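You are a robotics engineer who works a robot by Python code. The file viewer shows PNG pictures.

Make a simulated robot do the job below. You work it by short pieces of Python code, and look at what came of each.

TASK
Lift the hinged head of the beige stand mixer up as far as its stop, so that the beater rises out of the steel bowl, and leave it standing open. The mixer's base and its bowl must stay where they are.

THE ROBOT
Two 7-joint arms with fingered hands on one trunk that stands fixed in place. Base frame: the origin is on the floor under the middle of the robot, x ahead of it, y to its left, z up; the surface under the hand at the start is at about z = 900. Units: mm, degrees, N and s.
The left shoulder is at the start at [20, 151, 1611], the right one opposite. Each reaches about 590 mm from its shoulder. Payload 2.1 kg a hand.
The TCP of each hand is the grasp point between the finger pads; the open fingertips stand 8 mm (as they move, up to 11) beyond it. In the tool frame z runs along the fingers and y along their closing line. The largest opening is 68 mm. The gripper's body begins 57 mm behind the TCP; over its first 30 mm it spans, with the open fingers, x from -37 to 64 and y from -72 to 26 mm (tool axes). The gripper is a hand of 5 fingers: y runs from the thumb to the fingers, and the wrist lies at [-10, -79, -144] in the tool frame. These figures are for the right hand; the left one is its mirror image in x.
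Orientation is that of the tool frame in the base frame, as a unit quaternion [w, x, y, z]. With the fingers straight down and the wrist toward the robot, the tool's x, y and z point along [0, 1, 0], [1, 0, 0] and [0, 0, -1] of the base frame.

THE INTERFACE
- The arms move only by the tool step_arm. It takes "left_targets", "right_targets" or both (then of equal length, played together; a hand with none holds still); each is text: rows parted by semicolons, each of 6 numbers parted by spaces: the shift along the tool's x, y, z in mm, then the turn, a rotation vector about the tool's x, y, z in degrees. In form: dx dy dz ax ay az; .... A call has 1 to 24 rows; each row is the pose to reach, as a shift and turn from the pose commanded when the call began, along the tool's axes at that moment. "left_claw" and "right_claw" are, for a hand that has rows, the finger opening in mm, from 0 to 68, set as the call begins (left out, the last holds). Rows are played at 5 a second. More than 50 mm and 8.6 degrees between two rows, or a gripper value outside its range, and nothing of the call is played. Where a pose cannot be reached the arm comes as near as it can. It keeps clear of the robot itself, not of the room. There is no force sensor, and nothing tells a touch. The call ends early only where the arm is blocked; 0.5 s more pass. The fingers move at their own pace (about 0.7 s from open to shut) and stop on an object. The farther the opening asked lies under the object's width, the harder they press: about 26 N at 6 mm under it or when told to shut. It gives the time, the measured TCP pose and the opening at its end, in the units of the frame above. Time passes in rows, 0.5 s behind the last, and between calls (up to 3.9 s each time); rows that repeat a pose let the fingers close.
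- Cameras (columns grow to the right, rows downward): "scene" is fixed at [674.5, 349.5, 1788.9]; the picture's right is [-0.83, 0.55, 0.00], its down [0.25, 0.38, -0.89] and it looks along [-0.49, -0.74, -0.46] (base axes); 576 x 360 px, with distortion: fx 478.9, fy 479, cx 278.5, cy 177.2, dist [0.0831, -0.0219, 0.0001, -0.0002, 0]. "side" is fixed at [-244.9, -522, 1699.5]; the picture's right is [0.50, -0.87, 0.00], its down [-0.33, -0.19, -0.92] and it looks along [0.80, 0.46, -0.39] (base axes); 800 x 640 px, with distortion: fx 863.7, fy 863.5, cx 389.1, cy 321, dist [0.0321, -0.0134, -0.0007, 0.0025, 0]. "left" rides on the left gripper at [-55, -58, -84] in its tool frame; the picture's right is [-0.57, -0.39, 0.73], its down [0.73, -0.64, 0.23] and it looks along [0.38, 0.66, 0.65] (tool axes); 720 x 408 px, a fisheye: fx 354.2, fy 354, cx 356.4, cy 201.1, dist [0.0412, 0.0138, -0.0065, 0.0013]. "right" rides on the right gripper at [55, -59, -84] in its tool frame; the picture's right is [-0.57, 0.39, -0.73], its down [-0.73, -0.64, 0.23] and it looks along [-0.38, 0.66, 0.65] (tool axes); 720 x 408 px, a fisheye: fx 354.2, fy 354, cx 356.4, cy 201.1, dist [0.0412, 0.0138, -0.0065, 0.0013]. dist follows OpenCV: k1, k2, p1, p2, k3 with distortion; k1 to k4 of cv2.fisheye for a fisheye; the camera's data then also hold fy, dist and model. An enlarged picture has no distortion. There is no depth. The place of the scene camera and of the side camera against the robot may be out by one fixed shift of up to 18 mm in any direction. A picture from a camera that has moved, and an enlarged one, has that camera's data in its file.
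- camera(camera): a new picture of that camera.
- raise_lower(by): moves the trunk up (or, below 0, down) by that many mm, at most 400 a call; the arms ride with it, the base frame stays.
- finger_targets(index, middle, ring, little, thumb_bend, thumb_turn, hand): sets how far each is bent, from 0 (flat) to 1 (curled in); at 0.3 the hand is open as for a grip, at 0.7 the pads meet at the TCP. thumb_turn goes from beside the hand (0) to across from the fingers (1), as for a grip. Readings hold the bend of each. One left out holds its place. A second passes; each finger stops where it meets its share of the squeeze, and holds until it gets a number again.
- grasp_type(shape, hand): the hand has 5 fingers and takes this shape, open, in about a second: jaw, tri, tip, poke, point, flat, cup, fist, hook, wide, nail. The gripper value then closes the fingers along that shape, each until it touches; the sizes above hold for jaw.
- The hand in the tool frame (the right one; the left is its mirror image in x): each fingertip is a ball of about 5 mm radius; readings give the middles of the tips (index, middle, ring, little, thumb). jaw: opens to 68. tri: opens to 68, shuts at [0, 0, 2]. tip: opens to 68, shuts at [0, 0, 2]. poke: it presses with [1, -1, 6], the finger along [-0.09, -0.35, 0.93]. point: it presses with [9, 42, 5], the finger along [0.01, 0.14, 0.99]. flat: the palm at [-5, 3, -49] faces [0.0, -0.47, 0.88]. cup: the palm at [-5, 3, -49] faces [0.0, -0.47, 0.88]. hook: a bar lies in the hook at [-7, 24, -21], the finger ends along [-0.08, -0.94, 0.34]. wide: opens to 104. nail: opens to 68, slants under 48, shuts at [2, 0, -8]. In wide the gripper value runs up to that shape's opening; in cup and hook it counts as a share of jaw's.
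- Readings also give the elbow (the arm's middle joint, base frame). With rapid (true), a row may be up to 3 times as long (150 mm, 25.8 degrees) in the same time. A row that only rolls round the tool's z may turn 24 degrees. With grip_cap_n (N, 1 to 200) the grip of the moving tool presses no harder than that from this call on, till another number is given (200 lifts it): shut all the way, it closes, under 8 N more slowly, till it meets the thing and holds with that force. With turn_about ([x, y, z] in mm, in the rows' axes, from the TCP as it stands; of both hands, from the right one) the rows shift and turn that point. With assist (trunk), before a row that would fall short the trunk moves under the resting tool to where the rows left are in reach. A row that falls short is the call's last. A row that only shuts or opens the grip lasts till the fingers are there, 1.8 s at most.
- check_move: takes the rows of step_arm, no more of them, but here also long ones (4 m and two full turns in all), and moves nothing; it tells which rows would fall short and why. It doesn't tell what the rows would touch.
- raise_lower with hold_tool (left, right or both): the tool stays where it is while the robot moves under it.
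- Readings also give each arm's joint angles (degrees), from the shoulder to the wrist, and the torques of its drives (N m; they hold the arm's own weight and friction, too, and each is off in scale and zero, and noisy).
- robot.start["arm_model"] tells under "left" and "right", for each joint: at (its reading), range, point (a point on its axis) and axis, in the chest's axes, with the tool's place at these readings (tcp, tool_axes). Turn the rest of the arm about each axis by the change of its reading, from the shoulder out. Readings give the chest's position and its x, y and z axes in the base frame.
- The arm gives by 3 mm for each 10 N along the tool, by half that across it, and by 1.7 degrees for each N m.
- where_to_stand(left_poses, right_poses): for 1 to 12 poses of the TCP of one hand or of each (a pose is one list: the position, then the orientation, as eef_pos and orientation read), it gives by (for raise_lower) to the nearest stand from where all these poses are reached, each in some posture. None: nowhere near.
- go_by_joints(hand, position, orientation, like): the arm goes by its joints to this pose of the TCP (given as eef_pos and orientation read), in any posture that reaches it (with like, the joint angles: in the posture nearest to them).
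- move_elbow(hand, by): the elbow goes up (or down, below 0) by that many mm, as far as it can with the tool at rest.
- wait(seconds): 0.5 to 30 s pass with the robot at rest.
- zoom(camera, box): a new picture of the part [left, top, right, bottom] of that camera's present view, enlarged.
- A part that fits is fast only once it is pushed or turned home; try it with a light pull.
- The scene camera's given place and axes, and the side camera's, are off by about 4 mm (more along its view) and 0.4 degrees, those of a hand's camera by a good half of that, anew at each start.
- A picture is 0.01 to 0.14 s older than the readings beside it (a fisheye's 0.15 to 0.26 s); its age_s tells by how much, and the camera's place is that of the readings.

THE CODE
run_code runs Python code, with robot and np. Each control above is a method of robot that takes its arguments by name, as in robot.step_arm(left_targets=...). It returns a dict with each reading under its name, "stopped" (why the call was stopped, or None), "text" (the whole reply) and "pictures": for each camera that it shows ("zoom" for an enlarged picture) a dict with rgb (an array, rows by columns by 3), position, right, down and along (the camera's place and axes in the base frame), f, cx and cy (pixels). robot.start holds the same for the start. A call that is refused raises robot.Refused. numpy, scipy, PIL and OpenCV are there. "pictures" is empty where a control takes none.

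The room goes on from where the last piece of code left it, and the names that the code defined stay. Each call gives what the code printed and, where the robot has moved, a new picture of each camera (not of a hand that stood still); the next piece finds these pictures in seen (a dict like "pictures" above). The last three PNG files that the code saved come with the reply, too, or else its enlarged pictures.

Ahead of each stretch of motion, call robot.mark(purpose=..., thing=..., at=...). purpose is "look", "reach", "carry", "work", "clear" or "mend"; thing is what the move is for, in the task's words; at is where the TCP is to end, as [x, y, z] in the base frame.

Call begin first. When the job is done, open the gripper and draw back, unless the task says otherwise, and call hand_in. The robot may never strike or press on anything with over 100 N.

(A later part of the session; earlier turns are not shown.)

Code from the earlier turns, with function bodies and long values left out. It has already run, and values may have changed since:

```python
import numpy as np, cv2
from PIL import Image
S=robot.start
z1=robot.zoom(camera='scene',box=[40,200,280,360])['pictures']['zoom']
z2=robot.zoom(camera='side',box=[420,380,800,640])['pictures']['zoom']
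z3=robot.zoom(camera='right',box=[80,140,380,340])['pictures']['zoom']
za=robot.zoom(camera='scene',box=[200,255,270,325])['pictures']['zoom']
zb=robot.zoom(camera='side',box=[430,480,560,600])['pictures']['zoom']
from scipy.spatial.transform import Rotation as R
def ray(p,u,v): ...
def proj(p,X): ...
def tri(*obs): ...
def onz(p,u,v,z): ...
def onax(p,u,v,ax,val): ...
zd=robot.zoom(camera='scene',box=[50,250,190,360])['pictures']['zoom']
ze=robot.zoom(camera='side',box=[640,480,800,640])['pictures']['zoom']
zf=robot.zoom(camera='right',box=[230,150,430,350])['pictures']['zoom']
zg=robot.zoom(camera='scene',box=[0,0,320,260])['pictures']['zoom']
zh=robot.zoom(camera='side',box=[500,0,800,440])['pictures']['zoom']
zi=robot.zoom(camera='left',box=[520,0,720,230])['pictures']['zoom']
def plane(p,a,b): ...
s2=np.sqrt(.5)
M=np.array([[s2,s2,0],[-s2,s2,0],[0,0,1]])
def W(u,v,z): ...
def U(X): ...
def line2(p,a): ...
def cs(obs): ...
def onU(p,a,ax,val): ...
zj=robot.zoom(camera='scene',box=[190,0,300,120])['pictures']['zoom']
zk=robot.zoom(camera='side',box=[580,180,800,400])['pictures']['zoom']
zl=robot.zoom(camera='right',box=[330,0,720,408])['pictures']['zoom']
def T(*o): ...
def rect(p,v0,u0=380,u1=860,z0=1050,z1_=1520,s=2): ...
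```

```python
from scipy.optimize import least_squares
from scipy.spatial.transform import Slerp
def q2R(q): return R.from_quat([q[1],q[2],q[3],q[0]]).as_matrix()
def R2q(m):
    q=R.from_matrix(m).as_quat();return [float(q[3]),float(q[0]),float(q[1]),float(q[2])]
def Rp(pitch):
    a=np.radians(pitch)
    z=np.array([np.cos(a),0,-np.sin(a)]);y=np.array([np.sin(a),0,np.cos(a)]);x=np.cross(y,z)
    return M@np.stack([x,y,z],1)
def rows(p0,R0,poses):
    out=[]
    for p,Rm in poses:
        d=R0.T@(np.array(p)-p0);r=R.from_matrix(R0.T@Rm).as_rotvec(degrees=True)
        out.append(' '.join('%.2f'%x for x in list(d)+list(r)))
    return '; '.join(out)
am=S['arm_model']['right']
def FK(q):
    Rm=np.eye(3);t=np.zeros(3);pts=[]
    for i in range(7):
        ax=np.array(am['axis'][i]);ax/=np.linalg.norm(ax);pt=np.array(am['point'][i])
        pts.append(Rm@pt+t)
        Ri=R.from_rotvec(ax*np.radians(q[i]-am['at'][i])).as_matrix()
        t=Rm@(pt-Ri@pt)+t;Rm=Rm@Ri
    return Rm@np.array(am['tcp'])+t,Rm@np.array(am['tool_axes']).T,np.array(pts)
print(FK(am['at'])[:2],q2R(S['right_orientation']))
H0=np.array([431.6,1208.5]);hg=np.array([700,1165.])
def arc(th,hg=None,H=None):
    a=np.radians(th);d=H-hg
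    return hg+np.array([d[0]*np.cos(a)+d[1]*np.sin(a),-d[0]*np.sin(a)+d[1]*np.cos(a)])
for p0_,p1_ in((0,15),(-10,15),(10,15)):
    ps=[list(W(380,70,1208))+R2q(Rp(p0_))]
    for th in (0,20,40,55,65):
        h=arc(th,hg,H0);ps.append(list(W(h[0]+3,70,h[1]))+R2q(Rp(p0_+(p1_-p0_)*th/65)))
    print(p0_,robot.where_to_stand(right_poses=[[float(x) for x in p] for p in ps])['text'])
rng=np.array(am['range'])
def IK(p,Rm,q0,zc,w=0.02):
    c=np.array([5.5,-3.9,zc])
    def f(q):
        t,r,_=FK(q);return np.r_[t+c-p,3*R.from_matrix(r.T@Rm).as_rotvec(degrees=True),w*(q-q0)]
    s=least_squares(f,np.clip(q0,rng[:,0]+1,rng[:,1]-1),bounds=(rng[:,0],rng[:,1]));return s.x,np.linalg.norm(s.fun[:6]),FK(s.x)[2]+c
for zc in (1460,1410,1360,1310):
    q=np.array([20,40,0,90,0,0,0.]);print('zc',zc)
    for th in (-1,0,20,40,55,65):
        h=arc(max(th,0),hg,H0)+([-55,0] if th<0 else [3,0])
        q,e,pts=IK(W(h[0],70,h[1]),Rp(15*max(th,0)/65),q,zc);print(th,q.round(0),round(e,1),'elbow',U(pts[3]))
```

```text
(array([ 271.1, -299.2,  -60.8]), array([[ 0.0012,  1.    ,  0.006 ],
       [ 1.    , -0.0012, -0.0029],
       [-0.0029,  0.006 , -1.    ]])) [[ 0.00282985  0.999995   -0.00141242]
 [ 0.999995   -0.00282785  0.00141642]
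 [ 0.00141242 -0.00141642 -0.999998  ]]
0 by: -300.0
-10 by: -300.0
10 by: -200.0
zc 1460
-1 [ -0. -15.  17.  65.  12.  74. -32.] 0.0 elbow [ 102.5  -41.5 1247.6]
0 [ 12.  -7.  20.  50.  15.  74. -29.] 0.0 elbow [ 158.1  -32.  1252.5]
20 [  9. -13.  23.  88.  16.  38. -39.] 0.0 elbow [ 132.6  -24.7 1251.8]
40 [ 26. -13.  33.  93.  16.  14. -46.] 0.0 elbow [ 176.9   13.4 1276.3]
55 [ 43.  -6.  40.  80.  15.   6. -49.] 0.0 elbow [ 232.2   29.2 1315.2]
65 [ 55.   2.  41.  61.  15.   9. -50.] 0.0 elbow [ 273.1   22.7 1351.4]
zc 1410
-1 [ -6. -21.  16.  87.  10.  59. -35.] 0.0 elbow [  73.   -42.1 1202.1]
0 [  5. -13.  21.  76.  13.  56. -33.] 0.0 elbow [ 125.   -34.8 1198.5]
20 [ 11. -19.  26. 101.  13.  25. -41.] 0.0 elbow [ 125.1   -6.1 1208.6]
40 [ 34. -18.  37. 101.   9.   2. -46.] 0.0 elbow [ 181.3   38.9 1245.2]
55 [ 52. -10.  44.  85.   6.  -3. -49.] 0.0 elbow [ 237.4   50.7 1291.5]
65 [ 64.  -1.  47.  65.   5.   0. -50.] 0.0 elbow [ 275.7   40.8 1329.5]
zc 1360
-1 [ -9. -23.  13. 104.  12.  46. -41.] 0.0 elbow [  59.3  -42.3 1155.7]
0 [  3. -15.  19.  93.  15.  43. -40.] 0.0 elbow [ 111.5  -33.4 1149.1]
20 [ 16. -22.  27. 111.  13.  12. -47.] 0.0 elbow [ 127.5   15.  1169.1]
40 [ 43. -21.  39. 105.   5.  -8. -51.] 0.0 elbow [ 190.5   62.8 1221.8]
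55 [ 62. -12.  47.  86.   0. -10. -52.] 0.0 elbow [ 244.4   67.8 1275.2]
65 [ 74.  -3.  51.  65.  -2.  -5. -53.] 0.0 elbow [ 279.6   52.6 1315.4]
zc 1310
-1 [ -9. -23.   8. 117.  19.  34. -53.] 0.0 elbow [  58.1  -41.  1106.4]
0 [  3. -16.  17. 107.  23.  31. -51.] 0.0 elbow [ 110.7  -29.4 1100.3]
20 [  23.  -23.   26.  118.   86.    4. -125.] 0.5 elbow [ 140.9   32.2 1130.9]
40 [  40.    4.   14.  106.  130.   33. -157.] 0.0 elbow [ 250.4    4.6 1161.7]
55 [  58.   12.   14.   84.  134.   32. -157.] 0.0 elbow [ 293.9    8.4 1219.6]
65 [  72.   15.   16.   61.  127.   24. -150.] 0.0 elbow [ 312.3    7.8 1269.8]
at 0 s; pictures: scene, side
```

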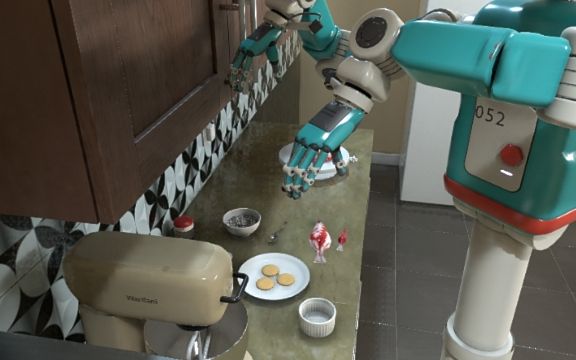

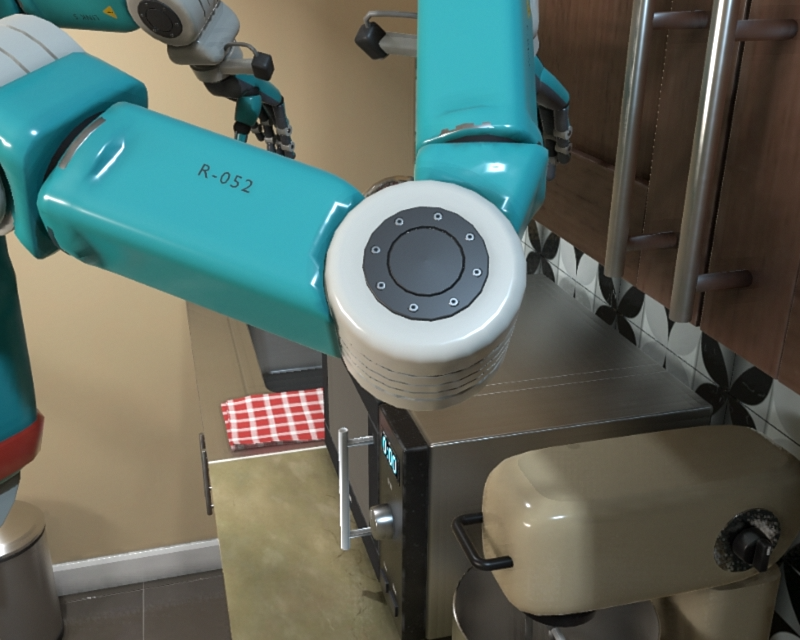

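```python
pS=np.array(S['right_eef_pos']);RS=q2R(S['right_orientation'])
def approach(p0,R0,p1,R1,n,bulge=np.zeros(3)):
    sl=Slerp([0,1],R.from_matrix([R0,R1]));out=[]
    for i in range(1,n+1):
        s=i/n
        out.append((p0+(p1-p0)*s+bulge*4*s*(1-s),sl(s).as_matrix()))
    return out
print('turn',np.degrees(R.from_matrix(RS.T@Rp(0)).magnitude()))
for dz in (150,200,250,300):
  for pa,pb in ((0,15),(10,15)):
    up=np.array([0,0,dz])
    ps=approach(pS,RS,W(375,70,1208)+up,Rp(pa),10,W(-30,0,0))
    for th in (0,10,20,30,40,50,55,60,65):
        h=arc(th,hg,H0);ps.append((W(h[0]+3,70,h[1])+up,Rp(pa+(pb-pa)*th/65)))
    print(dz,pa,robot.check_move(right_targets=rows(pS,RS,ps))['text'])
    q=np.array(am['at'])
    for i,(p,r) in enumerate(ps):
        q,e,pts=IK(p-up,r,q,1611-dz)
        if i in(4,9,10,12,14,16,18):print('   ',i,q.round(0),round(e,1),'elbow',pts[3].round(0))
```

```text
its end (1 is at the shoulder); short by 6.0 mm and 2.0 degrees; another posture of the arm reaches the last pose; with assist the robot looks for a place from which the rows are in reach)
right fingertips at the last pose, as now bent (base frame): [[504.0, -399.0, 1613.0], [497.0, -408.0, 1614.0], [488.0, -413.0, 1615.0], [472.0, -412.0, 1616.0], [487.0, -387.0, 1539.0]]
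    4 [-24.  -3.  12. 144. -20. -38.   9.] 17.3 elbow [ -45. -145. 1251.]
    9 [  -0.    5.  -19.   65. -130.  -86.  129.] 0.0 elbow [  44. -165. 1243.]
    10 [  12.    9.  -16.   49. -127.  -84.  137.] 0.0 elbow [  88. -178. 1254.]
    12 [   5.   13.   -8.   87. -114.  -58.  112.] 0.0 elbow [  65. -199. 1252.]
    14 [ 17.  15.   2.  93. -95. -40.  90.] 0.0 elbow [ 107. -208. 1268.]
    16 [ 33.  18.   5.  80. -84. -33.  82.] 0.0 elbow [ 154. -223. 1303.]
    18 [ 46.  22.   3.  61. -86. -29.  88.] 0.0 elbow [ 184. -236. 1342.]
150 10 right hand would fall short: row 2, 3, 4, 5, 6, 7, 8, 9, 10, 11, 12 (row 2: joint 4 at its end (1 is at the shoulder); short by 3.0 mm and 1.0 degrees; another posture of the arm reaches the last pose; with assist the robot looks for a place from which the rows are in reach)
right fingertips at the last pose, as now bent (base frame): [[504.0, -399.0, 1613.0], [497.0, -408.0, 1614.0], [488.0, -413.0, 1615.0], [472.0, -412.0, 1616.0], [487.0, -387.0, 1539.0]]
    4 [-22.  22.   1. 144. -31. -58.  38.] 23.3 elbow [ -32. -234. 1264.]
    9 [  -5.    9.  -23.   79. -117.  -79.  118.] 0.0 elbow [  26. -176. 1243.]
    10 [   5.   12.  -19.   68. -113.  -74.  124.] 0.0 elbow [  63. -191. 1249.]
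    12 [  4.  17. -11.  95. -99. -58. 100.] 0.0 elbow [  61. -210. 1254.]
    14 [ 17.  21.  -4.  96. -80. -47.  82.] 0.0 elbow [ 106. -228. 1274.]
    16 [ 33.  25.  -3.  81. -73. -40.  80.] 0.0 elbow [ 150. -243. 1309.]
    18 [ 47.  27.  -6.  61. -79. -34.  90.] 0.0 elbow [ 180. -249. 1346.]
200 0 right hand would fall short: row 2, 3, 4, 5, 6, 7, 8, 9, 10, 11, 12, 13 (row 2: joint 4 at its end (1 is at the shoulder); short by 4.0 mm and 2.0 degrees; another posture of the arm reaches the last pose; with assist the robot looks for a place from which the rows are in reach)
right fingertips at the last pose, as now bent (base frame): [[504.0, -399.0, 1663.0], [497.0, -408.0, 1664.0], [488.0, -413.0, 1665.0], [472.0, -412.0, 1666.0], [487.0, -387.0, 1589.0]]
    4 [-20.   0.  10. 144. -23. -42.  13.] 32.8 elbow [ -29. -157. 1197.]
    9 [  -7.    4.  -13.   87. -132.  -72.  119.] 0.0 elbow [  17. -163. 1192.]
    10 [   3.    9.   -9.   76. -128.  -69.  125.] 0.0 elbow [  57. -182. 1197.]
    12 [   5.    7.    1.  101. -113.  -44.  100.] 0.0 elbow [  65. -180. 1198.]
    14 [ 23.   8.  10. 100. -83. -31.  69.] 0.0 elbow [ 127. -187. 1223.]
    16 [ 39.  15.  11.  85. -69. -29.  59.] 0.0 elbow [ 173. -213. 1266.]
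    18 [ 53.  19.  10.  65. -73. -25.  65.] 0.0 elbow [ 198. -227. 1308.]
200 10 right hand would fall short: row 3, 4, 5, 6, 7, 8, 9, 10, 11, 12, 13 (row 3: joint 4 at its end (1 is at the shoulder); short by 21.0 mm and 9.0 degrees; another posture of the arm reaches the last pose; with assist the robot looks for a place from which the rows are in reach)
right fingertips at the last pose, as now bent (base frame): [[504.0, -399.0, 1663.0], [497.0, -408.0, 1664.0], [488.0, -413.0, 1665.0], [472.0, -412.0, 1666.0], [487.0, -387.0, 1589.0]]
    4 [ -3.  62. -26. 144. -29. -85.  73.] 38.1 elbow [  37. -340. 1300.]
    9 [  11.   34.  -57.   98.  -87. -102.   99.] 0.0 elbow [  71. -255. 1224.]
    10 [ 16.  36. -53.  88. -80. -94. 108.] 0.0 elbow [  89. -264. 1236.]
    12 [ 23.  47. -45. 107. -67. -88.  92.] 0.0 elbow [ 100. -298. 1268.]
    14 [ 36.  51. -38. 103. -52. -76.  85.] 0.0 elbow [ 124. -311. 1302.]
    16 [ 49.  49. -37.  85. -46. -62.  84.] 0.0 elbow [ 151. -306. 1325.]
    18 [ 60.  44. -38.  65. -48. -49.  88.] 0.0 elbow [ 176. -292. 1345.]
250 0 right hand would fall short: row 2, 3, 4, 5, 6, 7, 8, 9, 10, 11, 12, 13 (row 2: joint 4 at its end (1 is at the shoulder); short by 3.0 mm and 1.0 degrees; another posture of the arm reaches the last pose; with assist the robot looks for a place from which the rows are in reach)
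right fingertips at the last pose, as now bent (base frame): [[504.0, -399.0, 1713.0], [497.0, -408.0, 1714.0], [487.0, -413.0, 1715.0], [472.0, -412.0, 1716.0], [487.0, -387.0, 1639.0]]
    4 [ -66.  122.   22.  144.  -16. -109.  120.] 47.0 elbow [ 143. -332. 1391.]
    9 [ -66.  121.   13.  136.  -39. -115.  123.] 108.7 elbow [ 139. -335. 1388.]
    10 [ -66.  147.   10.  119.    1. -115.  152.] 85.2 elbow [ 199. -267. 1415.]
    12 [ -60.  147.   13.  113.    3. -115.  147.] 33.3 elbow [ 194. -265. 1433.]
    14 [ -49.  145.   12.  105.    5. -103.  141.] 0.0 elbow [ 174. -271. 1463.]
    16 [-47. 145.  13.  86.   7. -80. 138.] 0.0 elbow [ 170. -273. 1467.]
    18 [-54. 146.  15.  65.  10. -62. 136.] 0.0 elbow [ 183. -267. 1453.]
250 10 right hand would fall short: row 3, 4, 5, 6, 7, 8, 9, 10, 11, 12, 13 (row 3: joint 4 at its end (1 is at the shoulder); short by 17.0 mm and 9.0 degrees; another posture of the arm reaches the last pose; with assist the robot looks for a place from which the rows are in reach)
right fingertips at the last pose, as now bent (base frame): [[504.0, -399.0, 1713.0], [497.0, -408.0, 1714.0], [487.0, -413.0, 1715.0], [472.0, -412.0, 1716.0], [487.0, -387.0, 1639.0]]
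    4 [-66. 113.  38. 144.  -1. -99. 108.] 50.0 elbow [ 120. -346. 1385.]
    9 [ -66.  147.   16.  129.    7. -115.  151.] 91.2 elbow [ 201. -264. 1416.]
    10 [ -66.  147.   13.  122.    6. -115.  154.] 63.9 elbow [ 200. -266. 1415.]
    12 [ -59.  147.   15.  117.    7. -115.  147.] 19.6 elbow [ 192. -265. 1439.]
    14 [-47. 145.  12. 107.   8. -99. 140.] 0.0 elbow [ 169. -271. 1470.]
    16 [-46. 145.  13.  86.   9. -78. 137.] 0.0 elbow [ 168. -272. 1470.]
    18 [-53. 147.  14.  65.  10. -62. 136.] 0.0 elbow [ 184. -266. 1453.]
300 0 right hand would fall short: row 3, 4, 5, 6, 7, 8, 9, 10, 11, 12, 13, 14 (row 3: joint 4 at its end (1 is at the shoulder); short by 16.0 mm and 11.0 degrees; another posture of the arm reaches the last pose; with assist the robot looks for a place from which the rows are in reach)
right fingertips at the last pose, as now bent (base frame): [[504.0, -399.0, 1763.0], [497.0, -407.0, 1764.0], [487.0, -413.0, 1765.0], [472.0, -412.0, 1766.0], [487.0, -387.0, 1689.0]]
    4 [ -66.  115.   42.  144.   -2. -104.  105.] 58.0 elbow [ 125. -343. 1338.]
    9 [ -66.  116.   20.  139.  -47. -115.  112.] 86.0 elbow [ 124. -344. 1333.]
    10 [ -66.  128.   21.  123.  -27. -115.  128.] 64.7 elbow [ 159. -318. 1348.]
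    12 [ -66.  125.   39.  120.  -25. -115.  114.] 11.1 elbow [ 155. -321. 1351.]
    14 [-55. 123.  45. 106. -13. -94. 109.] 0.0 elbow [ 141. -324. 1375.]
    16 [-54. 128.  48.  84.  -6. -73. 108.] 0.0 elbow [ 150. -313. 1386.]
    18 [-58. 135.  50.  61.  -2. -57. 109.] 0.0 elbow [ 171. -292. 1386.]
300 10 right hand would fall short: row 3, 4, 5, 6, 7, 8, 9, 10, 11, 12, 13 (row 3: joint 4 at its end (1 is at the shoulder); short by 14.0 mm and 8.0 degrees; another posture of the arm reaches the last pose; with assist the robot looks for a place from which the rows are in reach)
right fingertips at the last pose, as now bent (base frame): [[504.0, -399.0, 1763.0], [497.0, -407.0, 1764.0], [487.0, -413.0, 1765.0], [472.0, -412.0, 1766.0], [487.0, -387.0, 1689.0]]
    4 [-66. 106.  61. 144.  19. -94.  90.] 55.1 elbow [  99. -356. 1334.]
    9 [ -54.  147.   15.  136.   10. -115.  147.] 82.0 elbow [ 185. -265. 1402.]
    10 [ -64.  147.   16.  119.    6. -115.  149.] 48.4 elbow [ 198. -265. 1373.]
    12 [ -48.  147.   14.  122.   10. -115.  142.] 7.7 elbow [ 175. -265. 1419.]
    14 [-36. 145.  12. 107.  11. -92. 134.] 0.0 elbow [ 147. -272. 1445.]
    16 [-39. 146.  13.  84.  12. -71. 130.] 0.0 elbow [ 154. -270. 1440.]
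    18 [-48. 147.  17.  61.  13. -55. 128.] 0.0 elbow [ 175. -264. 1419.]
at 0 s; pictures: scene, side
```

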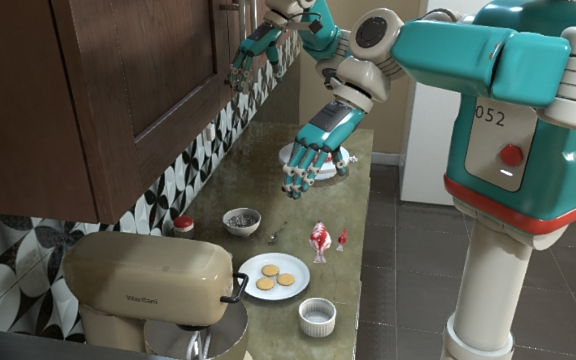

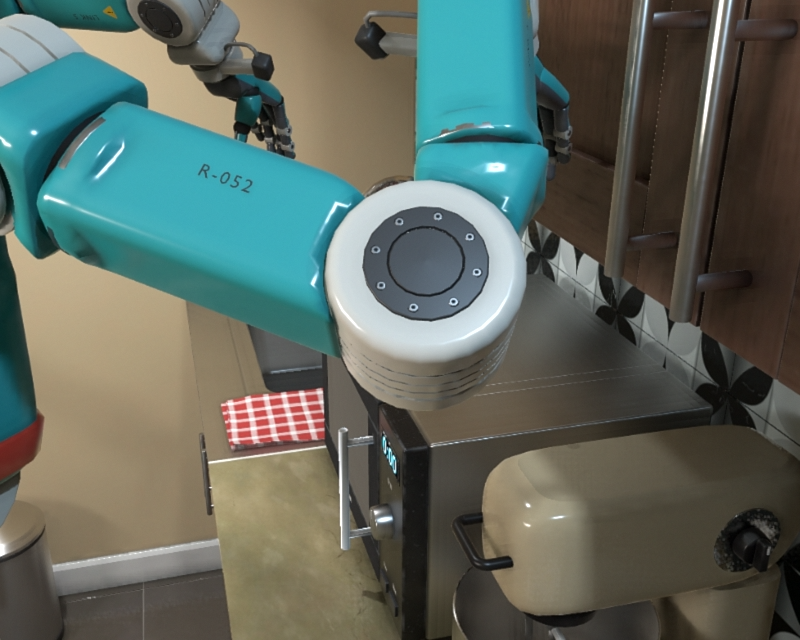

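```python
def Rpy(pitch,yaw=0): return R.from_euler('z',yaw,degrees=True).as_matrix()@Rp(pitch)
wr=np.array([-10,-79,-144.])
hp=np.array([[x,y,z] for x in(-38,16) for y,z in((48,7),(48,-30),(-44,7),(26,-87),(-72,-87))]+[[64,-72,-87],[64,-50,-70]],float)
def path(p1,R1,n,b=np.zeros(3),ylag=1.0,yaw1=-45,pit1=0):
    w0=pS+RS@wr;w1=p1+R1@wr;out=[]
    for i in range(1,n+1):
        s=i/n
        Rm=Rpy(90+(pit1-90)*s,45+(yaw1)*s**ylag)
        w=w0+(w1-w0)*s+b*4*s*(1-s)
        out.append((w-Rm@wr,Rm))
    return out
def clear(ps):
    c=[]
    for p,r in ps:
        X=(p+hp@r.T)@M
        d=np.hypot(np.maximum(496-X[:,0],0),np.maximum(1495-X[:,2],0))
        dh=np.sqrt((X[:,0]-458)**2+(X[:,1]+96)**2+np.maximum(1521-X[:,2],0)**2)-7
        c.append(min(d.min(),dh.min()))
    return np.round(c)
for dz in (200,250):
  for pa,yw in ((0,8),(10,8),(20,8)):
    up=np.array([0,0,dz])
    p1=W(375,65,1208)+up
    ps=path(p1,Rpy(pa,yw),13,W(-15,0,0),1.5,-45+yw,pa)
    cl=clear(ps)
    for th in (0,10,20,30,40,50,55,60,65):
        h=arc(th,hg,H0);ps.append((W(h[0]+3,70,h[1])+up,Rpy(pa+(15-pa)*th/65,yw)))
    print(dz,pa,cl,robot.check_move(right_targets=rows(pS,RS,ps))['text'][:400])
    q=np.array(am['at'])
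    for i,(p,r) in enumerate(ps):
        q,e,pts=IK(p-up,r,q,1611-dz)
        if i in(3,6,9,12,13,17,21):print('   ',i,q.round(0),round(e,1),'elbow',pts[3].round(0),U(p))
```

```text
200 0 [ 22.  23.  23.  24.  25.  28.  32.  39.  48.  60.  76.  94. 116.] every row is in reach
right fingertips at the last pose, as now bent (base frame): [[505.0, -397.0, 1663.0], [499.0, -407.0, 1664.0], [490.0, -414.0, 1665.0], [475.0, -415.0, 1666.0], [486.0, -388.0, 1589.0]]
    3 [ -2.  42.  19. 138.  29. -74.  25.] 0.0 elbow [  38. -304. 1254.] [ 412.7   48.7 1489.3]
    6 [-11.  17.  10. 135.  -9. -43.  26.] 0.0 elbow [   5. -221. 1203.] [ 412.7   71.6 1460. ]
    9 [-12. -20.  20. 118. -31.   7.  17.] 0.0 elbow [   2.  -87. 1202.] [ 402.9   73.6 1435.5]
    12 [ -8. -23.  23.  91.  -4.  54. -17.] 0.0 elbow [  14.  -76. 1205.] [ 375.   65. 1408.]
    13 [  4. -14.  27.  79.  -1.  52. -17.] 0.0 elbow [  59. -109. 1199.] [ 434.6   70.  1408.5]
    17 [ 28.  -9.  31. 103.  -4.  -4. -21.] 0.0 elbow [ 141. -130. 1229.] [ 525.4   70.  1570.8]
    21 [ 56.   8.  34.  69.  -5.  -7. -21.] 0.0 elbow [ 210. -196. 1310.] [ 629.    70.  1626.6]
200 10 [ 24.  27.  29.  31.  33.  36.  40.  46.  54.  64.  76.  91. 109.] every row is in reach
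right fingertips at the last pose, as now bent (base frame): [[505.0, -397.0, 1663.0], [499.0, -407.0, 1664.0], [490.0, -414.0, 1665.0], [475.0, -415.0, 1666.0], [486.0, -388.0, 1589.0]]
    3 [ -2.  44.  19. 139.  32. -78.  27.] 0.0 elbow [  40. -310. 1261.] [ 405.2   45.1 1490.2]
    6 [-11.  23.   8. 138.  -7. -53.  30.] 0.0 elbow [   6. -239. 1210.] [ 403.    68.6 1459.3]
    9 [-15. -14.  13. 125. -43.  -9.  32.] 0.0 elbow [ -12. -104. 1199.] [ 395.6   72.9 1433.7]
    12 [-14. -23.  17. 102.   7.  39. -27.] 0.0 elbow [  -6.  -73. 1208.] [ 375.   65. 1408.]
    13 [ -1. -15.  22.  91.  10.  35. -27.] 0.0 elbow [  40. -104. 1198.] [ 434.6   70.  1408.5]
    17 [ 31. -13.  34. 106.   5. -10. -33.] 0.0 elbow [ 149. -119. 1236.] [ 525.4   70.  1570.8]
    21 [ 57.   7.  36.  69.   5.  -7. -33.] 0.0 elbow [ 212. -192. 1312.] [ 629.    70.  1626.6]
200 20 [ 26.  30.  34.  36.  39.  43.  47.  53.  59.  68.  78.  89. 103.] every row is in reach
right fingertips at the last pose, as now bent (base frame): [[505.0, -397.0, 1663.0], [499.0, -407.0, 1664.0], [490.0, -414.0, 1665.0], [475.0, -415.0, 1666.0], [486.0, -388.0, 1589.0]]
    3 [ -1.  47.  19. 140.  35. -82.  29.] 0.0 elbow [  43. -317. 1268.] [ 398.9   41.4 1491.8]
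    6 [-10.  29.   6. 142.  -4. -63.  33.] 0.0 elbow [  12. -259. 1220.] [ 394.7   65.3 1459.8]
    9 [-17.   3.   2. 131. -47. -34.  46.] 0.0 elbow [ -21. -166. 1196.] [ 389.1   71.7 1433.1]
    12 [ -19.    3.   -8.  112. -110.  -47.  102.] 0.0 elbow [ -25. -161. 1196.] [ 375.   65. 1408.]
    13 [  -7.    7.   -2.  102. -104.  -42.  103.] 0.0 elbow [  19. -179. 1193.] [ 434.6   70.  1408.5]
    17 [ 20.  23.   3. 108. -50. -41.  56.] 0.0 elbow [ 113. -239. 1232.] [ 525.4   70.  1570.8]
    21 [ 49.  28.   2.  69. -55. -23.  63.] 0.0 elbow [ 182. -255. 1306.] [ 629.    70.  1626.6]
250 0 [ 22.  23.  23.  24.  25.  28.  32.  38.  47.  58.  72.  89. 109.] every row is in reach
right fingertips at the last pose, as now bent (base frame): [[505.0, -397.0, 1713.0], [499.0, -407.0, 1714.0], [490.0, -414.0, 1715.0], [475.0, -415.0, 1716.0], [486.0, -388.0, 1639.0]]
    3 [  1.  45.  19. 138.  32. -77.  27.] 0.0 elbow [  46. -312. 1214.] [ 412.7   48.7 1504.7]
    6 [ -8.  23.   9. 139.  -7. -52.  29.] 0.0 elbow [  18. -242. 1161.] [ 412.7   71.6 1487. ]
    9 [-12. -14.  14. 128. -41.  -7.  29.] 0.0 elbow [ 1.000e+00 -1.060e+02  1.147e+03] [ 402.9   73.6 1474. ]
    12 [-12. -23.  17. 108.   1.  41. -24.] 0.0 elbow [ 1.000e+00 -7.300e+01  1.157e+03] [ 375.   65. 1458.]
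    13 [  1. -15.  22.  96.   4.  38. -23.] 0.0 elbow [  48. -105. 1148.] [ 434.6   70.  1458.5]
    17 [ 36. -10.  32. 108.  -1. -15. -28.] 0.0 elbow [ 167. -126. 1200.] [ 525.4   70.  1620.8]
    21 [ 65.   7.  36.  69.  -5. -14. -28.] 0.0 elbow [ 224. -192. 1291.] [ 629.    70.  1676.6]
250 10 [ 24.  27.  29.  31.  33.  36.  39.  44.  51.  60.  71.  85. 101.] every row is in reach
right fingertips at the last pose, as now bent (base frame): [[505.0, -397.0, 1713.0], [499.0, -407.0, 1714.0], [490.0, -414.0, 1715.0], [475.0, -415.0, 1716.0], [486.0, -388.0, 1639.0]]
    3 [  1.  47.  19. 140.  35. -81.  29.] 0.0 elbow [  48. -318. 1221.] [ 405.2   45.1 1505.5]
    6 [ -7.  29.   7. 142.  -4. -62.  33.] 0.0 elbow [  23. -261. 1171.] [ 403.    68.6 1486.2]
    9 [-15.   2.   4. 134. -48. -31.  44.] 0.0 elbow [ -10. -163. 1144.] [ 395.6   72.9 1472.1]
    12 [ -17.    4.   -8.  117. -116.  -47.  103.] 0.0 elbow [ -20. -165. 1146.] [ 375.   65. 1458.]
    13 [  -6.    8.   -2.  106. -111.  -42.  105.] 0.0 elbow [  24. -183. 1144.] [ 434.6   70.  1458.5]
    17 [ 27.  26.   2. 110. -45. -43.  49.] 0.0 elbow [ 131. -249. 1199.] [ 525.4   70.  1620.8]
    21 [ 58.  31.  -2.  69. -39. -27.  49.] 0.0 elbow [ 192. -263. 1283.] [ 629.    70.  1676.6]
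250 20 [26. 30. 34. 36. 39. 42. 46. 50. 55. 62. 70. 81. 93.] right hand would fall short: row 6, 7, 8, 9, 10 (row 6: joint 4 at its end (1 is at the shoulder); short by 5.0 mm and 3.0 degrees; another posture of the arm reaches the last pose; with assist the robot looks for a place from which the rows are in reach)
right fingertips at the last pose, as now bent (base frame): [[505.0, -397.0, 1713.0], [499.0, -407.0, 1714.0], [490.0, -414.0, 1715.0], [475.0,
    3 [  3.  50.  19. 140.  38. -85.  31.] 0.0 elbow [  51. -324. 1229.] [ 398.9   41.4 1507.2]
    6 [ -5.  36.   5. 144.   0. -71.  38.] 2.7 elbow [  32. -282. 1185.] [ 394.7   65.3 1486.8]
    9 [-13.  18.  -5. 139. -42. -53.  48.] 0.0 elbow [  -0. -219. 1153.] [ 389.1   71.7 1471.5]
    12 [-16.  11. -13. 125. -91. -52.  81.] 0.0 elbow [ -16. -188. 1148.] [ 375.   65. 1458.]
    13 [ -6.  15.  -7. 115. -83. -48.  83.] 0.0 elbow [  25. -206. 1149.] [ 434.6   70.  1458.5]
    17 [ 28.  32.  -3. 111. -38. -52.  49.] 0.0 elbow [ 131. -267. 1211.] [ 525.4   70.  1620.8]
    21 [ 58.  33.  -6.  69. -39. -29.  53.] 0.0 elbow [ 189. -269. 1285.] [ 629.    70.  1676.6]
at 0 s; pictures: scene, side
```

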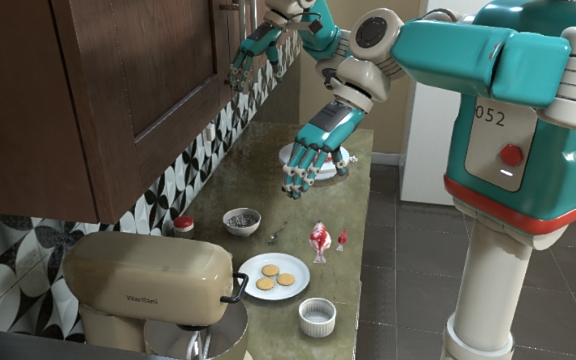

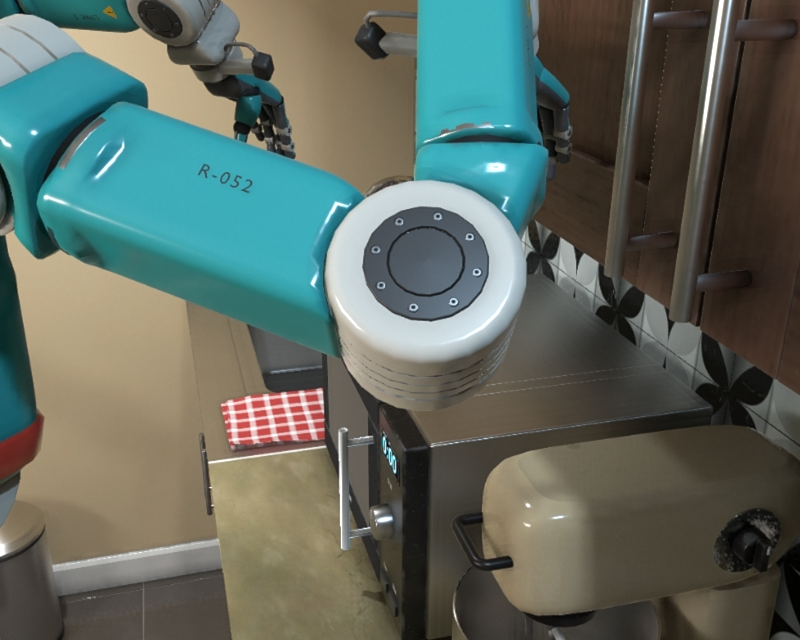

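```python
def tips(r,h):
    return np.array(r[h+'_eef_pos'])+np.array(r[h+'_fingertips'])@q2R(r[h+'_orientation']).T
def draw(p,X,col=(255,0,255),rad=3,im=None):
    im=np.ascontiguousarray(p['rgb']).copy() if im is None else im
    for u,v in proj(p,X):
        if abs(u)<5000 and abs(v)<5000: cv2.circle(im,(int(round(u)),int(round(v))),rad,col,1)
    return im
a=robot.zoom(camera='scene',box=[265,150,345,210])['pictures']['zoom']
b=robot.zoom(camera='scene',box=[215,50,295,110])['pictures']['zoom']
c=robot.zoom(camera='side',box=[500,100,620,200])['pictures']['zoom']
Image.fromarray(draw(a,tips(S,'left'))).save('a.png')
Image.fromarray(draw(b,tips(S,'right'))).save('b.png')
Image.fromarray(draw(c,tips(S,'right'))).save('c.png')
print('hand cams only',T((zc,286,188),(zi,508,482)),T((zc,462,196),(zi,500,427)),T((zf,74,113),(zi,455,177)))
```

```text
Traceback (most recent call last):
  File "code13", line 15, in <module>
    print('hand cams only',T((zc,286,188),(zi,508,482)),T((zc,462,196),(zi,500,427)),T((zf,74,113),(zi,455,177)))
                           ~^^^^^^^^^^^^^^^^^^^^^^^^^^^
  File "code9", line 3, in T
    X,r=tri(*o);return U(X),r
        ~~~^^^^
  File "code3", line 29, in tri
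    o,d=ray(p,u,v);M=np.eye(3)-np.outer(d,d);A+=M;b+=M@o;rs.append((o,M))
        ~~~^^^^^^^
  File "code3", line 4, in ray
    if 'dist' in p and p.get('model') in('radial','fisheye'):
       ^^^^^^^^^^^
TypeError: argument of type 'int' is not iterable
at 0 s; pictures: a.png, b.png, c.png
```

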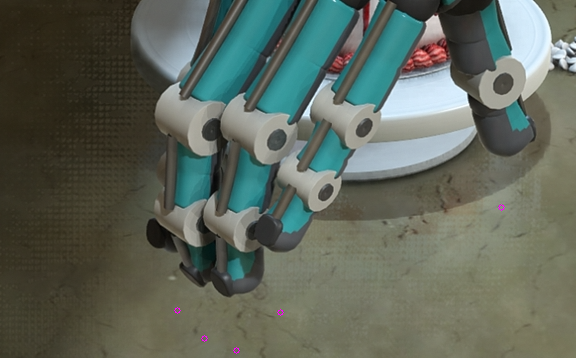

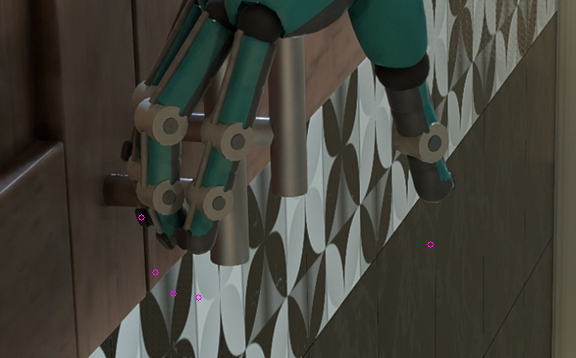

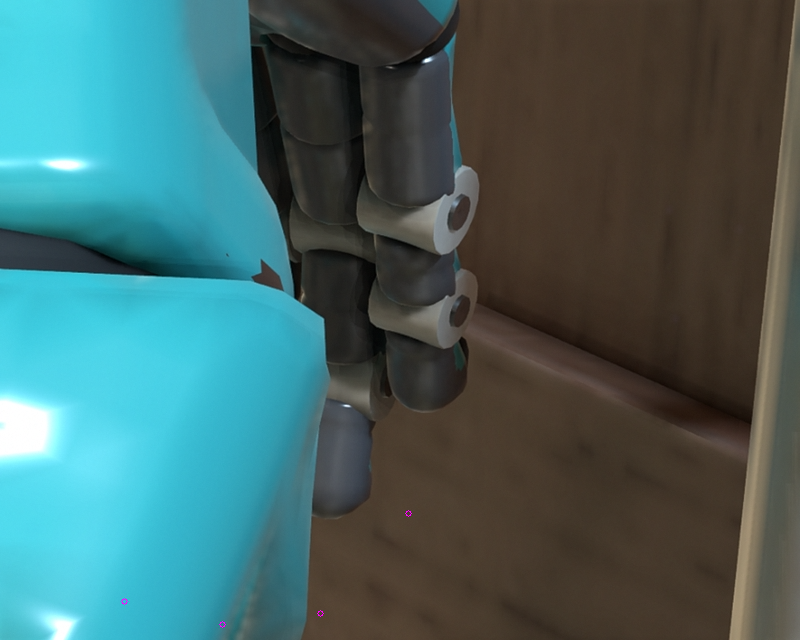

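```python
tl=tips(S,'left');tr=tips(S,'right')
obs=[(a,tl[4],(507,131)),(a,tl[2],(240,271)),(a,tl[3],(284,228)),(b,tr[4],(434,184)),(b,tr[0],(200,237)),(c,tr[3],(425,371)),(c,tr[2],(339,480))]
def f(s): return np.concatenate([(proj(p,X-s)[0]-np.array(uv))/p['f']*600 for p,X,uv in obs])
sol=least_squares(f,np.zeros(3));SH=sol.x;print('shift',SH.round(1),U(SH),sol.fun.round(1))
zc=robot.zoom(camera='right',box=[105,170,195,270])['pictures']['zoom']
def fx(p):
    q=dict(p);q['position']=np.array(p['position'])+SH;return q
print('hand cams only',T((zc,286,188),(zi,508,482)),T((zc,462,196),(zi,500,427)),T((zf,74,113),(zi,455,177)))
print('left corner',T((fx(za),297,234),(fx(zb),184,215),(zc,286,188),(zi,508,482)))
print('right corner',T((fx(za),351,108),(fx(zb),314,461),(zc,283,540)))
print('roots',T((fx(za),216,225),(zc,462,196),(zi,500,427)),T((fx(zb),485,433),(zc,466,535)))
print('spot',T((fx(zd),432,64),(fx(z2),325,209),(zf,74,113),(zi,455,177)))
print('cab handle1 bottom',T((fx(zj),289,277),(fx(zk),259,276),(zl,60,606)))
print('post root1',T((fx(zj),228,242),(fx(zk),432,173),(zl,150,579)))
print('door gap bottom',T((fx(zk),505,428),(zl,88,645)))
print('cab',cs([(fx(zg),(178,307)),(fx(zg),(340,141)),(fx(zh),(412,318)),(fx(zh),(800,573)),(zf,(419,0)),(zf,(497,595))]))
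```

```text
shift [  2.    1.7 -15.7] [  0.2   2.6 -15.7] [ 0.1  0.3  0.2 -0.3  0.2  0.1 -0.2  0.5 -0.1 -0.   0.4  0.1 -0.  -0.5]
hand cams only (array([ 435.4,  102.8, 1181. ]), [2.0, 2.0]) (array([ 464.2,  102.9, 1181.3]), [3.5, 3.5]) (array([ 558.2,  111.9, 1244.1]), [3.3, 3.3])
left corner (array([ 432.4,  102.5, 1192.3]), [0.2, 1.5, 3.2, 3.1])
right corner (array([ 432.6,   34.2, 1192.9]), [1.3, 1.2, 2.4])
roots (array([ 461.5,  102. , 1189.2]), [0.9, 3.7, 4.1]) (array([ 462.9,   33.5, 1193.6]), [1.7, 1.7])
spot (array([ 554.4,  111.7, 1250.1]), [0.2, 1.2, 3.4, 3.9])
cab handle1 bottom (array([ 459.1,  -92.6, 1506.4]), [0.5, 1.7, 1.4])
post root1 (array([ 497.2,  -92.6, 1526.8]), [1.0, 2.5, 3.3])
door gap bottom (array([ 497.4, -130.5, 1483.6]), [2.6, 2.6])
cab (array([ 495.4, 1483.1]), [(np.float64(2.1), np.float64(-47.2)), (np.float64(5.1), np.float64(-48.3)), (np.float64(1.4), np.float64(-34.1)), (np.float64(1.1), np.float64(-34.0)), (np.float64(2.6), np.float64(-42.2)), (np.float64(2.9), np.float64(-42.1))])
at 0 s; pictures: 040_zoom.png
```

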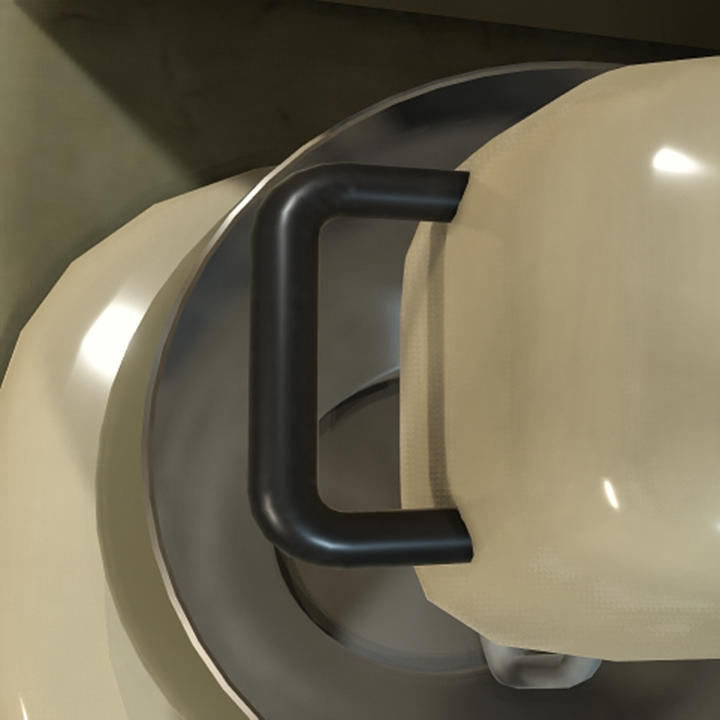

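```python
dz=210;YAW=5
H0=np.array([432.5,1192.5]);hg=np.array([700,1150.]);V=74
up=np.array([0,0,dz])
pre=W(385,V-4,1192.5)
ps=path(pre+up,Rpy(0,YAW),14,W(-22,0,0),1.5,-45+YAW,0)
test=list(ps)
for th in (0,10,20,30,40,50,55,60,65):
    h=arc(th,hg,H0);test.append((W(h[0]+2,V,h[1])+up,Rpy(12*th/65,YAW)))
chk=robot.check_move(right_targets=rows(pS,RS,test))['text'];print(clear(ps),chk[:300])
def show(r):
    print(r['stopped'],'t',r['clock'],'TCP',U(r['right_eef_pos']),'w',r['right_width'],'q',r['right_joint angles'],'tq',r['right_joint torques'],'elbow',r['right_elbow'],'chest',r['chest position'])
    z=M.T@q2R(r['right_orientation'])[:,2];print('  pitch %.1f yaw %.1f'%(-np.degrees(np.arcsin(z[2])),np.degrees(np.arctan2(z[1],z[0]))),'bend',r['right_bend'],'tips',r['right_fingertips'])
if chk.startswith('every row is in reach'):
    robot.mark(purpose='reach',thing="handle on the stand mixer's head",at=[float(x) for x in pre])
    r=robot.step_arm(right_targets=rows(pS,RS,ps),right_claw=40);show(r)
    if r['stopped'] is None and np.linalg.norm(np.array(r['right_eef_pos'])-ps[-1][0])<8:
        r=robot.raise_lower(by=-dz);show(r)
```

```text
[ 23.  24.  25.  26.  27.  29.  31.  36.  42.  51.  62.  75.  91. 110.] every row is in reach
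right fingertips at the last pose, as now bent (base frame): [[505.0, -393.0, 1657.0], [499.0, -402.0, 1658.0], [490.0, -409.0, 1659.0], [474.0, -408.0, 1659.0], [490.0, -385.0, 1582.0]]
None t 4.8 TCP [ 384.8   69.6 1402.1] w 41.5 q [-6.9, 13.1, -19.2, 87.2, -125.0, -74.6, 120.7] tq [1.01, 0.41, 0.56, 2.2, -0.17, -0.13, 0.02] elbow [17.9, -193.1, 1394.5] chest [5.6, -2.1, 1610.0]
  pitch 0.0 yaw 5.2 bend [0.46, 0.47, 0.46, 0.46, 0.44, 1.0] tips [[4.4, 24.2, 2.9], [-7.1, 23.9, 2.8], [-17.5, 24.9, -0.5], [-28.7, 27.2, -8.1], [-0.3, -24.7, 1.2]]
None t 7.8 TCP [ 384.1   70.6 1192.2] w 41.5 q [-1.9, 22.9, -32.7, 87.9, -112.7, -84.7, 114.9] tq [2.07, 0.57, 0.77, 1.62, -0.25, -0.17, 0.05] elbow [34.3, -221.9, 1195.7] chest [6.0, -1.7, 1401.5]
  pitch 0.1 yaw 5.1 bend [0.46, 0.47, 0.46, 0.46, 0.44, 1.0] tips [[4.4, 24.2, 2.9], [-7.1, 23.9, 2.8], [-17.5, 24.9, -0.5], [-28.7, 27.2, -8.1], [-0.3, -24.7, 1.2]]
at 8 s; pictures: scene, right, left, side
```

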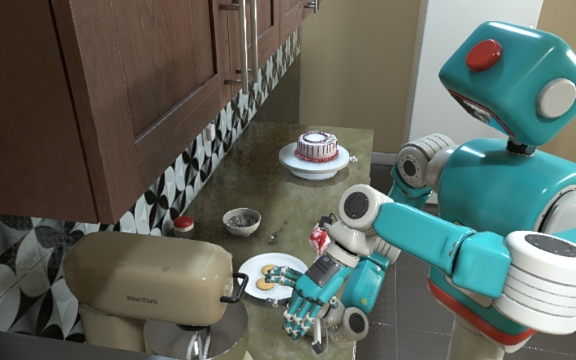

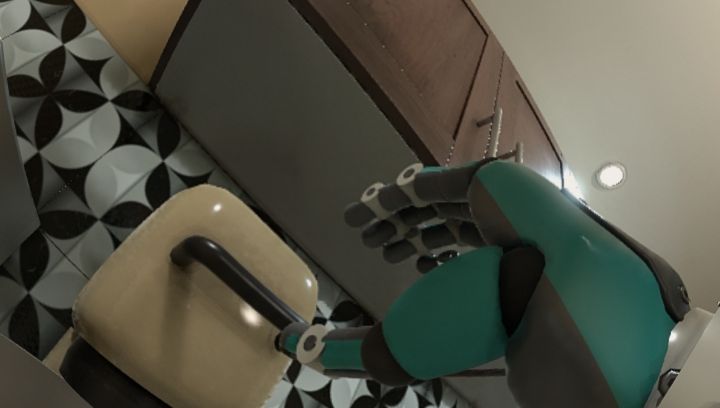

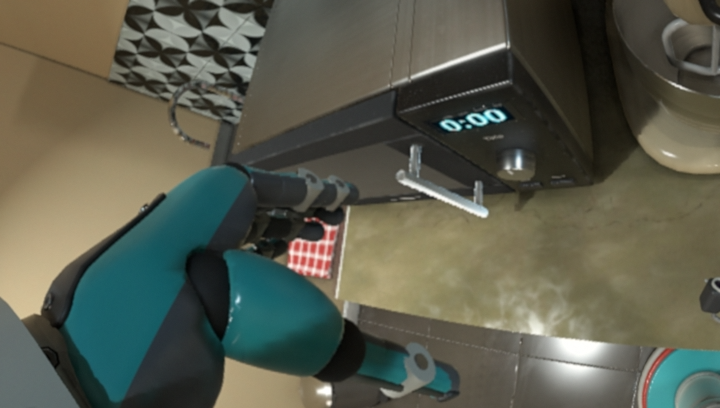

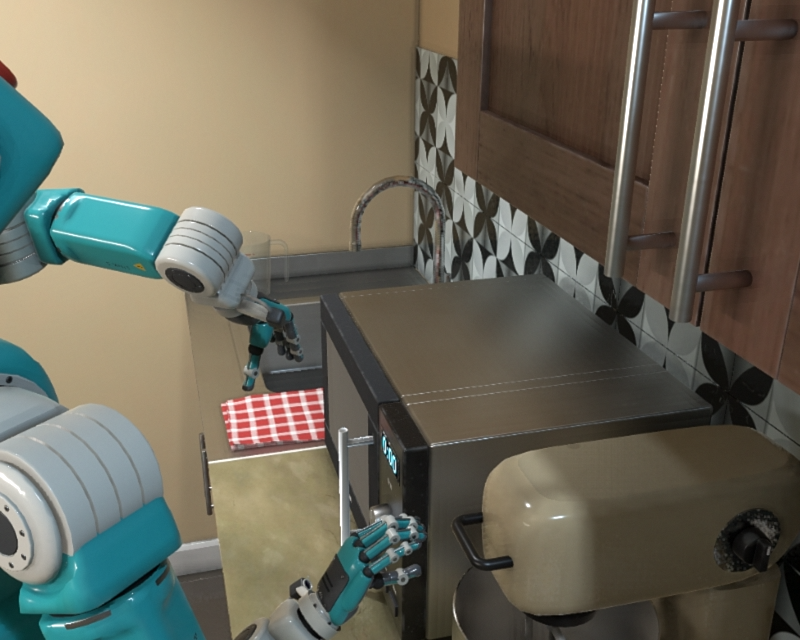

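```python
seen0={k:dict(v) for k,v in seen.items()}
zr=robot.zoom(camera='right',box=[140,190,360,400])['pictures']['zoom']
ref_left=robot.zoom(camera='left',box=[580,0,720,190])['pictures']['zoom']
ref_side=robot.zoom(camera='side',box=[420,380,800,640])['pictures']['zoom']
ref_scene=robot.zoom(camera='scene',box=[40,200,280,360])['pictures']['zoom']
ref_dial=robot.zoom(camera='side',box=[640,480,800,640])['pictures']['zoom']
pts=[W(432.5,v,1192.5) for v in np.linspace(34.2,102.5,8)]+[W(462,102.5,1192.5),W(462,34.2,1192.5)]
im=draw(zr,pts);im=draw(zr,tips(r,'right'),(0,255,0),im=im)
Image.fromarray(im).save('a.png')
Image.fromarray(ref_left['rgb']).save('b.png')
Image.fromarray(draw(fx(ref_side),np.r_[pts,tips(r,'right')])).save('c.png')
```

```text
at 8 s; pictures: a.png, b.png, c.png
```

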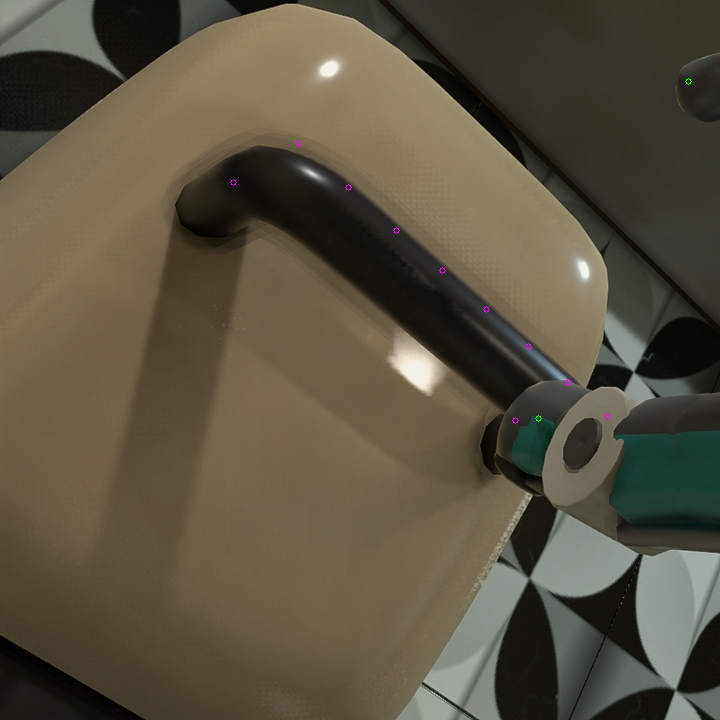

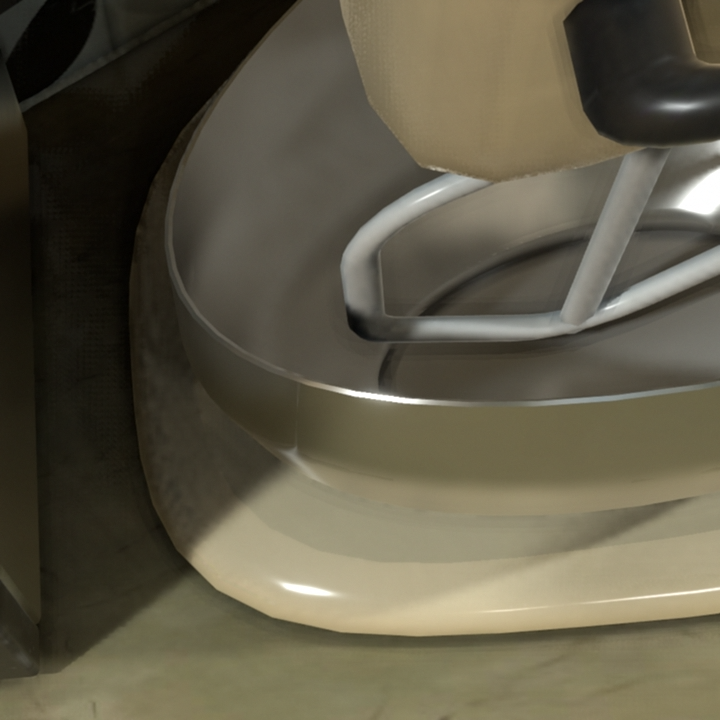

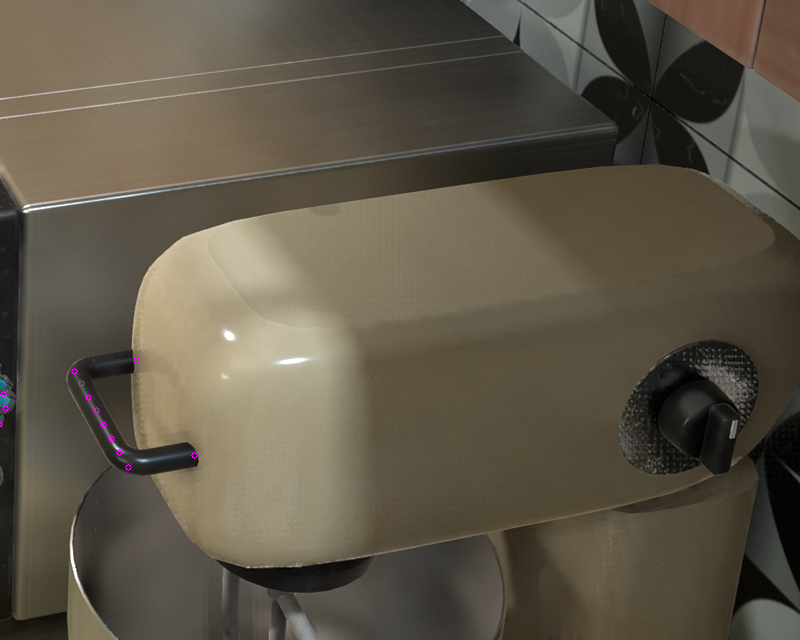

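```python
print('hand cam x2',cs([(zr,(350,226)),(zr,(500,353)),(zc,(285,300)),(zc,(283,450))]))
print('all',cs([(zr,(350,226)),(zr,(500,353)),(zc,(285,300)),(zc,(283,450)),(fx(za),(325,170)),(fx(zb),(245,335))]))
print('root',T((zr,208,208),(zc,462,196),(fx(za),216,225)))
# side outline of column and dial in corrected frame
print('dial centre',onU(fx(ze),(581,241),1,10),'col rear top',onU(fx(ze),(714,375),1,35),onU(fx(zd),(158,190),1,102))
print('col top edge',onU(fx(ze),(480,440),1,20),onU(fx(zd),(255,215),1,117))
```

```text
hand cam x2 (array([ 435.5, 1189.7]), [(np.float64(0.2), np.float64(21.4)), (np.float64(0.2), np.float64(21.5)), (np.float64(0.0), np.float64(-77.2)), (np.float64(0.0), np.float64(-77.2))])
all (array([ 434.5, 1189.1]), [(np.float64(0.0), np.float64(21.4)), (np.float64(0.3), np.float64(21.5)), (np.float64(1.1), np.float64(-77.2)), (np.float64(1.2), np.float64(-77.2)), (np.float64(1.6), np.float64(-70.9)), (np.float64(0.7), np.float64(-64.4))])
root (array([ 463.9,  101.6, 1188.6]), [1.2, 1.7, 2.2])
dial centre [ 681.9   10.  1191.1] col rear top [ 751.1   35.  1119.1] [ 747.  102. 1119.]
col top edge [ 672.8   20.  1128.1] [ 674.8  117.  1126.9]
at 8 s; pictures: none, as the robot has not moved
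```

```python
H0=np.array([434.5,1189.5])
pc=np.array(r['right_eef_pos']);Rc=q2R(r['right_orientation'])
def go(ps,**k):
    global pc,Rc,r
    r=robot.step_arm(right_targets=rows(pc,Rc,ps),**k)
    pc,Rc=np.array(ps[-1][0]),ps[-1][1]
    show(r);print('  cmd',U(pc),'err',U(np.array(r['right_eef_pos'])-pc))
    return r
g=W(H0[0]+2,V,1190)
robot.mark(purpose='reach',thing="handle on the stand mixer's head",at=[float(x) for x in g])
p0=pc.copy()
go([(p0+(g-p0)*s,Rpy(0,YAW)) for s in(.3,.6,.85,1)])
if r['stopped'] is None and np.linalg.norm(np.array(r['right_eef_pos'])-g)<3:
    tq_free=r['right_joint torques']
    go([(g,Rpy(0,YAW))],right_claw=0)
zr2=robot.zoom(camera='right',box=[200,130,480,400])['pictures']['zoom']
zs2=robot.zoom(camera='side',box=[400,470,560,620])['pictures']['zoom']
```

```text
None t 9.1 TCP [ 435.6   71.6 1189.1] w 41.5 q [6.5, 24.4, -30.5, 76.1, -109.2, -81.0, 122.8] tq [2.62, 0.92, 1.2, 1.7, -0.16, -0.13, 0.0] elbow [66.4, -230.1, 1202.4] chest [6.4, -1.7, 1401.5]
  pitch 0.1 yaw 5.2 bend [0.46, 0.47, 0.46, 0.46, 0.44, 1.0] tips [[4.4, 24.2, 2.9], [-7.1, 23.9, 2.8], [-17.5, 24.9, -0.5], [-28.7, 27.2, -8.1], [-0.3, -24.7, 1.2]]
  cmd [ 436.5   74.  1190. ] err [-0.9 -2.4 -0.9]
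None t 11.4 TCP [ 438.    72.  1190.2] w 0.0 q [6.6, 24.4, -30.5, 76.2, -109.3, -81.0, 122.3] tq [1.08, 0.88, 0.36, 2.23, -0.18, -0.21, 0.25] elbow [66.4, -230.1, 1202.4] chest [7.8, -2.0, 1401.8]
  pitch -0.0 yaw 4.8 bend [0.69, 0.71, 0.7, 0.7, 0.68, 1.0] tips [[3.7, 2.8, 3.2], [-8.8, 3.6, 2.7], [-17.7, 5.7, -0.7], [-28.8, 4.0, -7.1], [-0.6, -8.6, 1.9]]
  cmd [ 436.5   74.  1190. ] err [ 1.5 -2.   0.2]
at 11 s; pictures: scene, right, side, 052_zoom.png, 053_zoom.png
```

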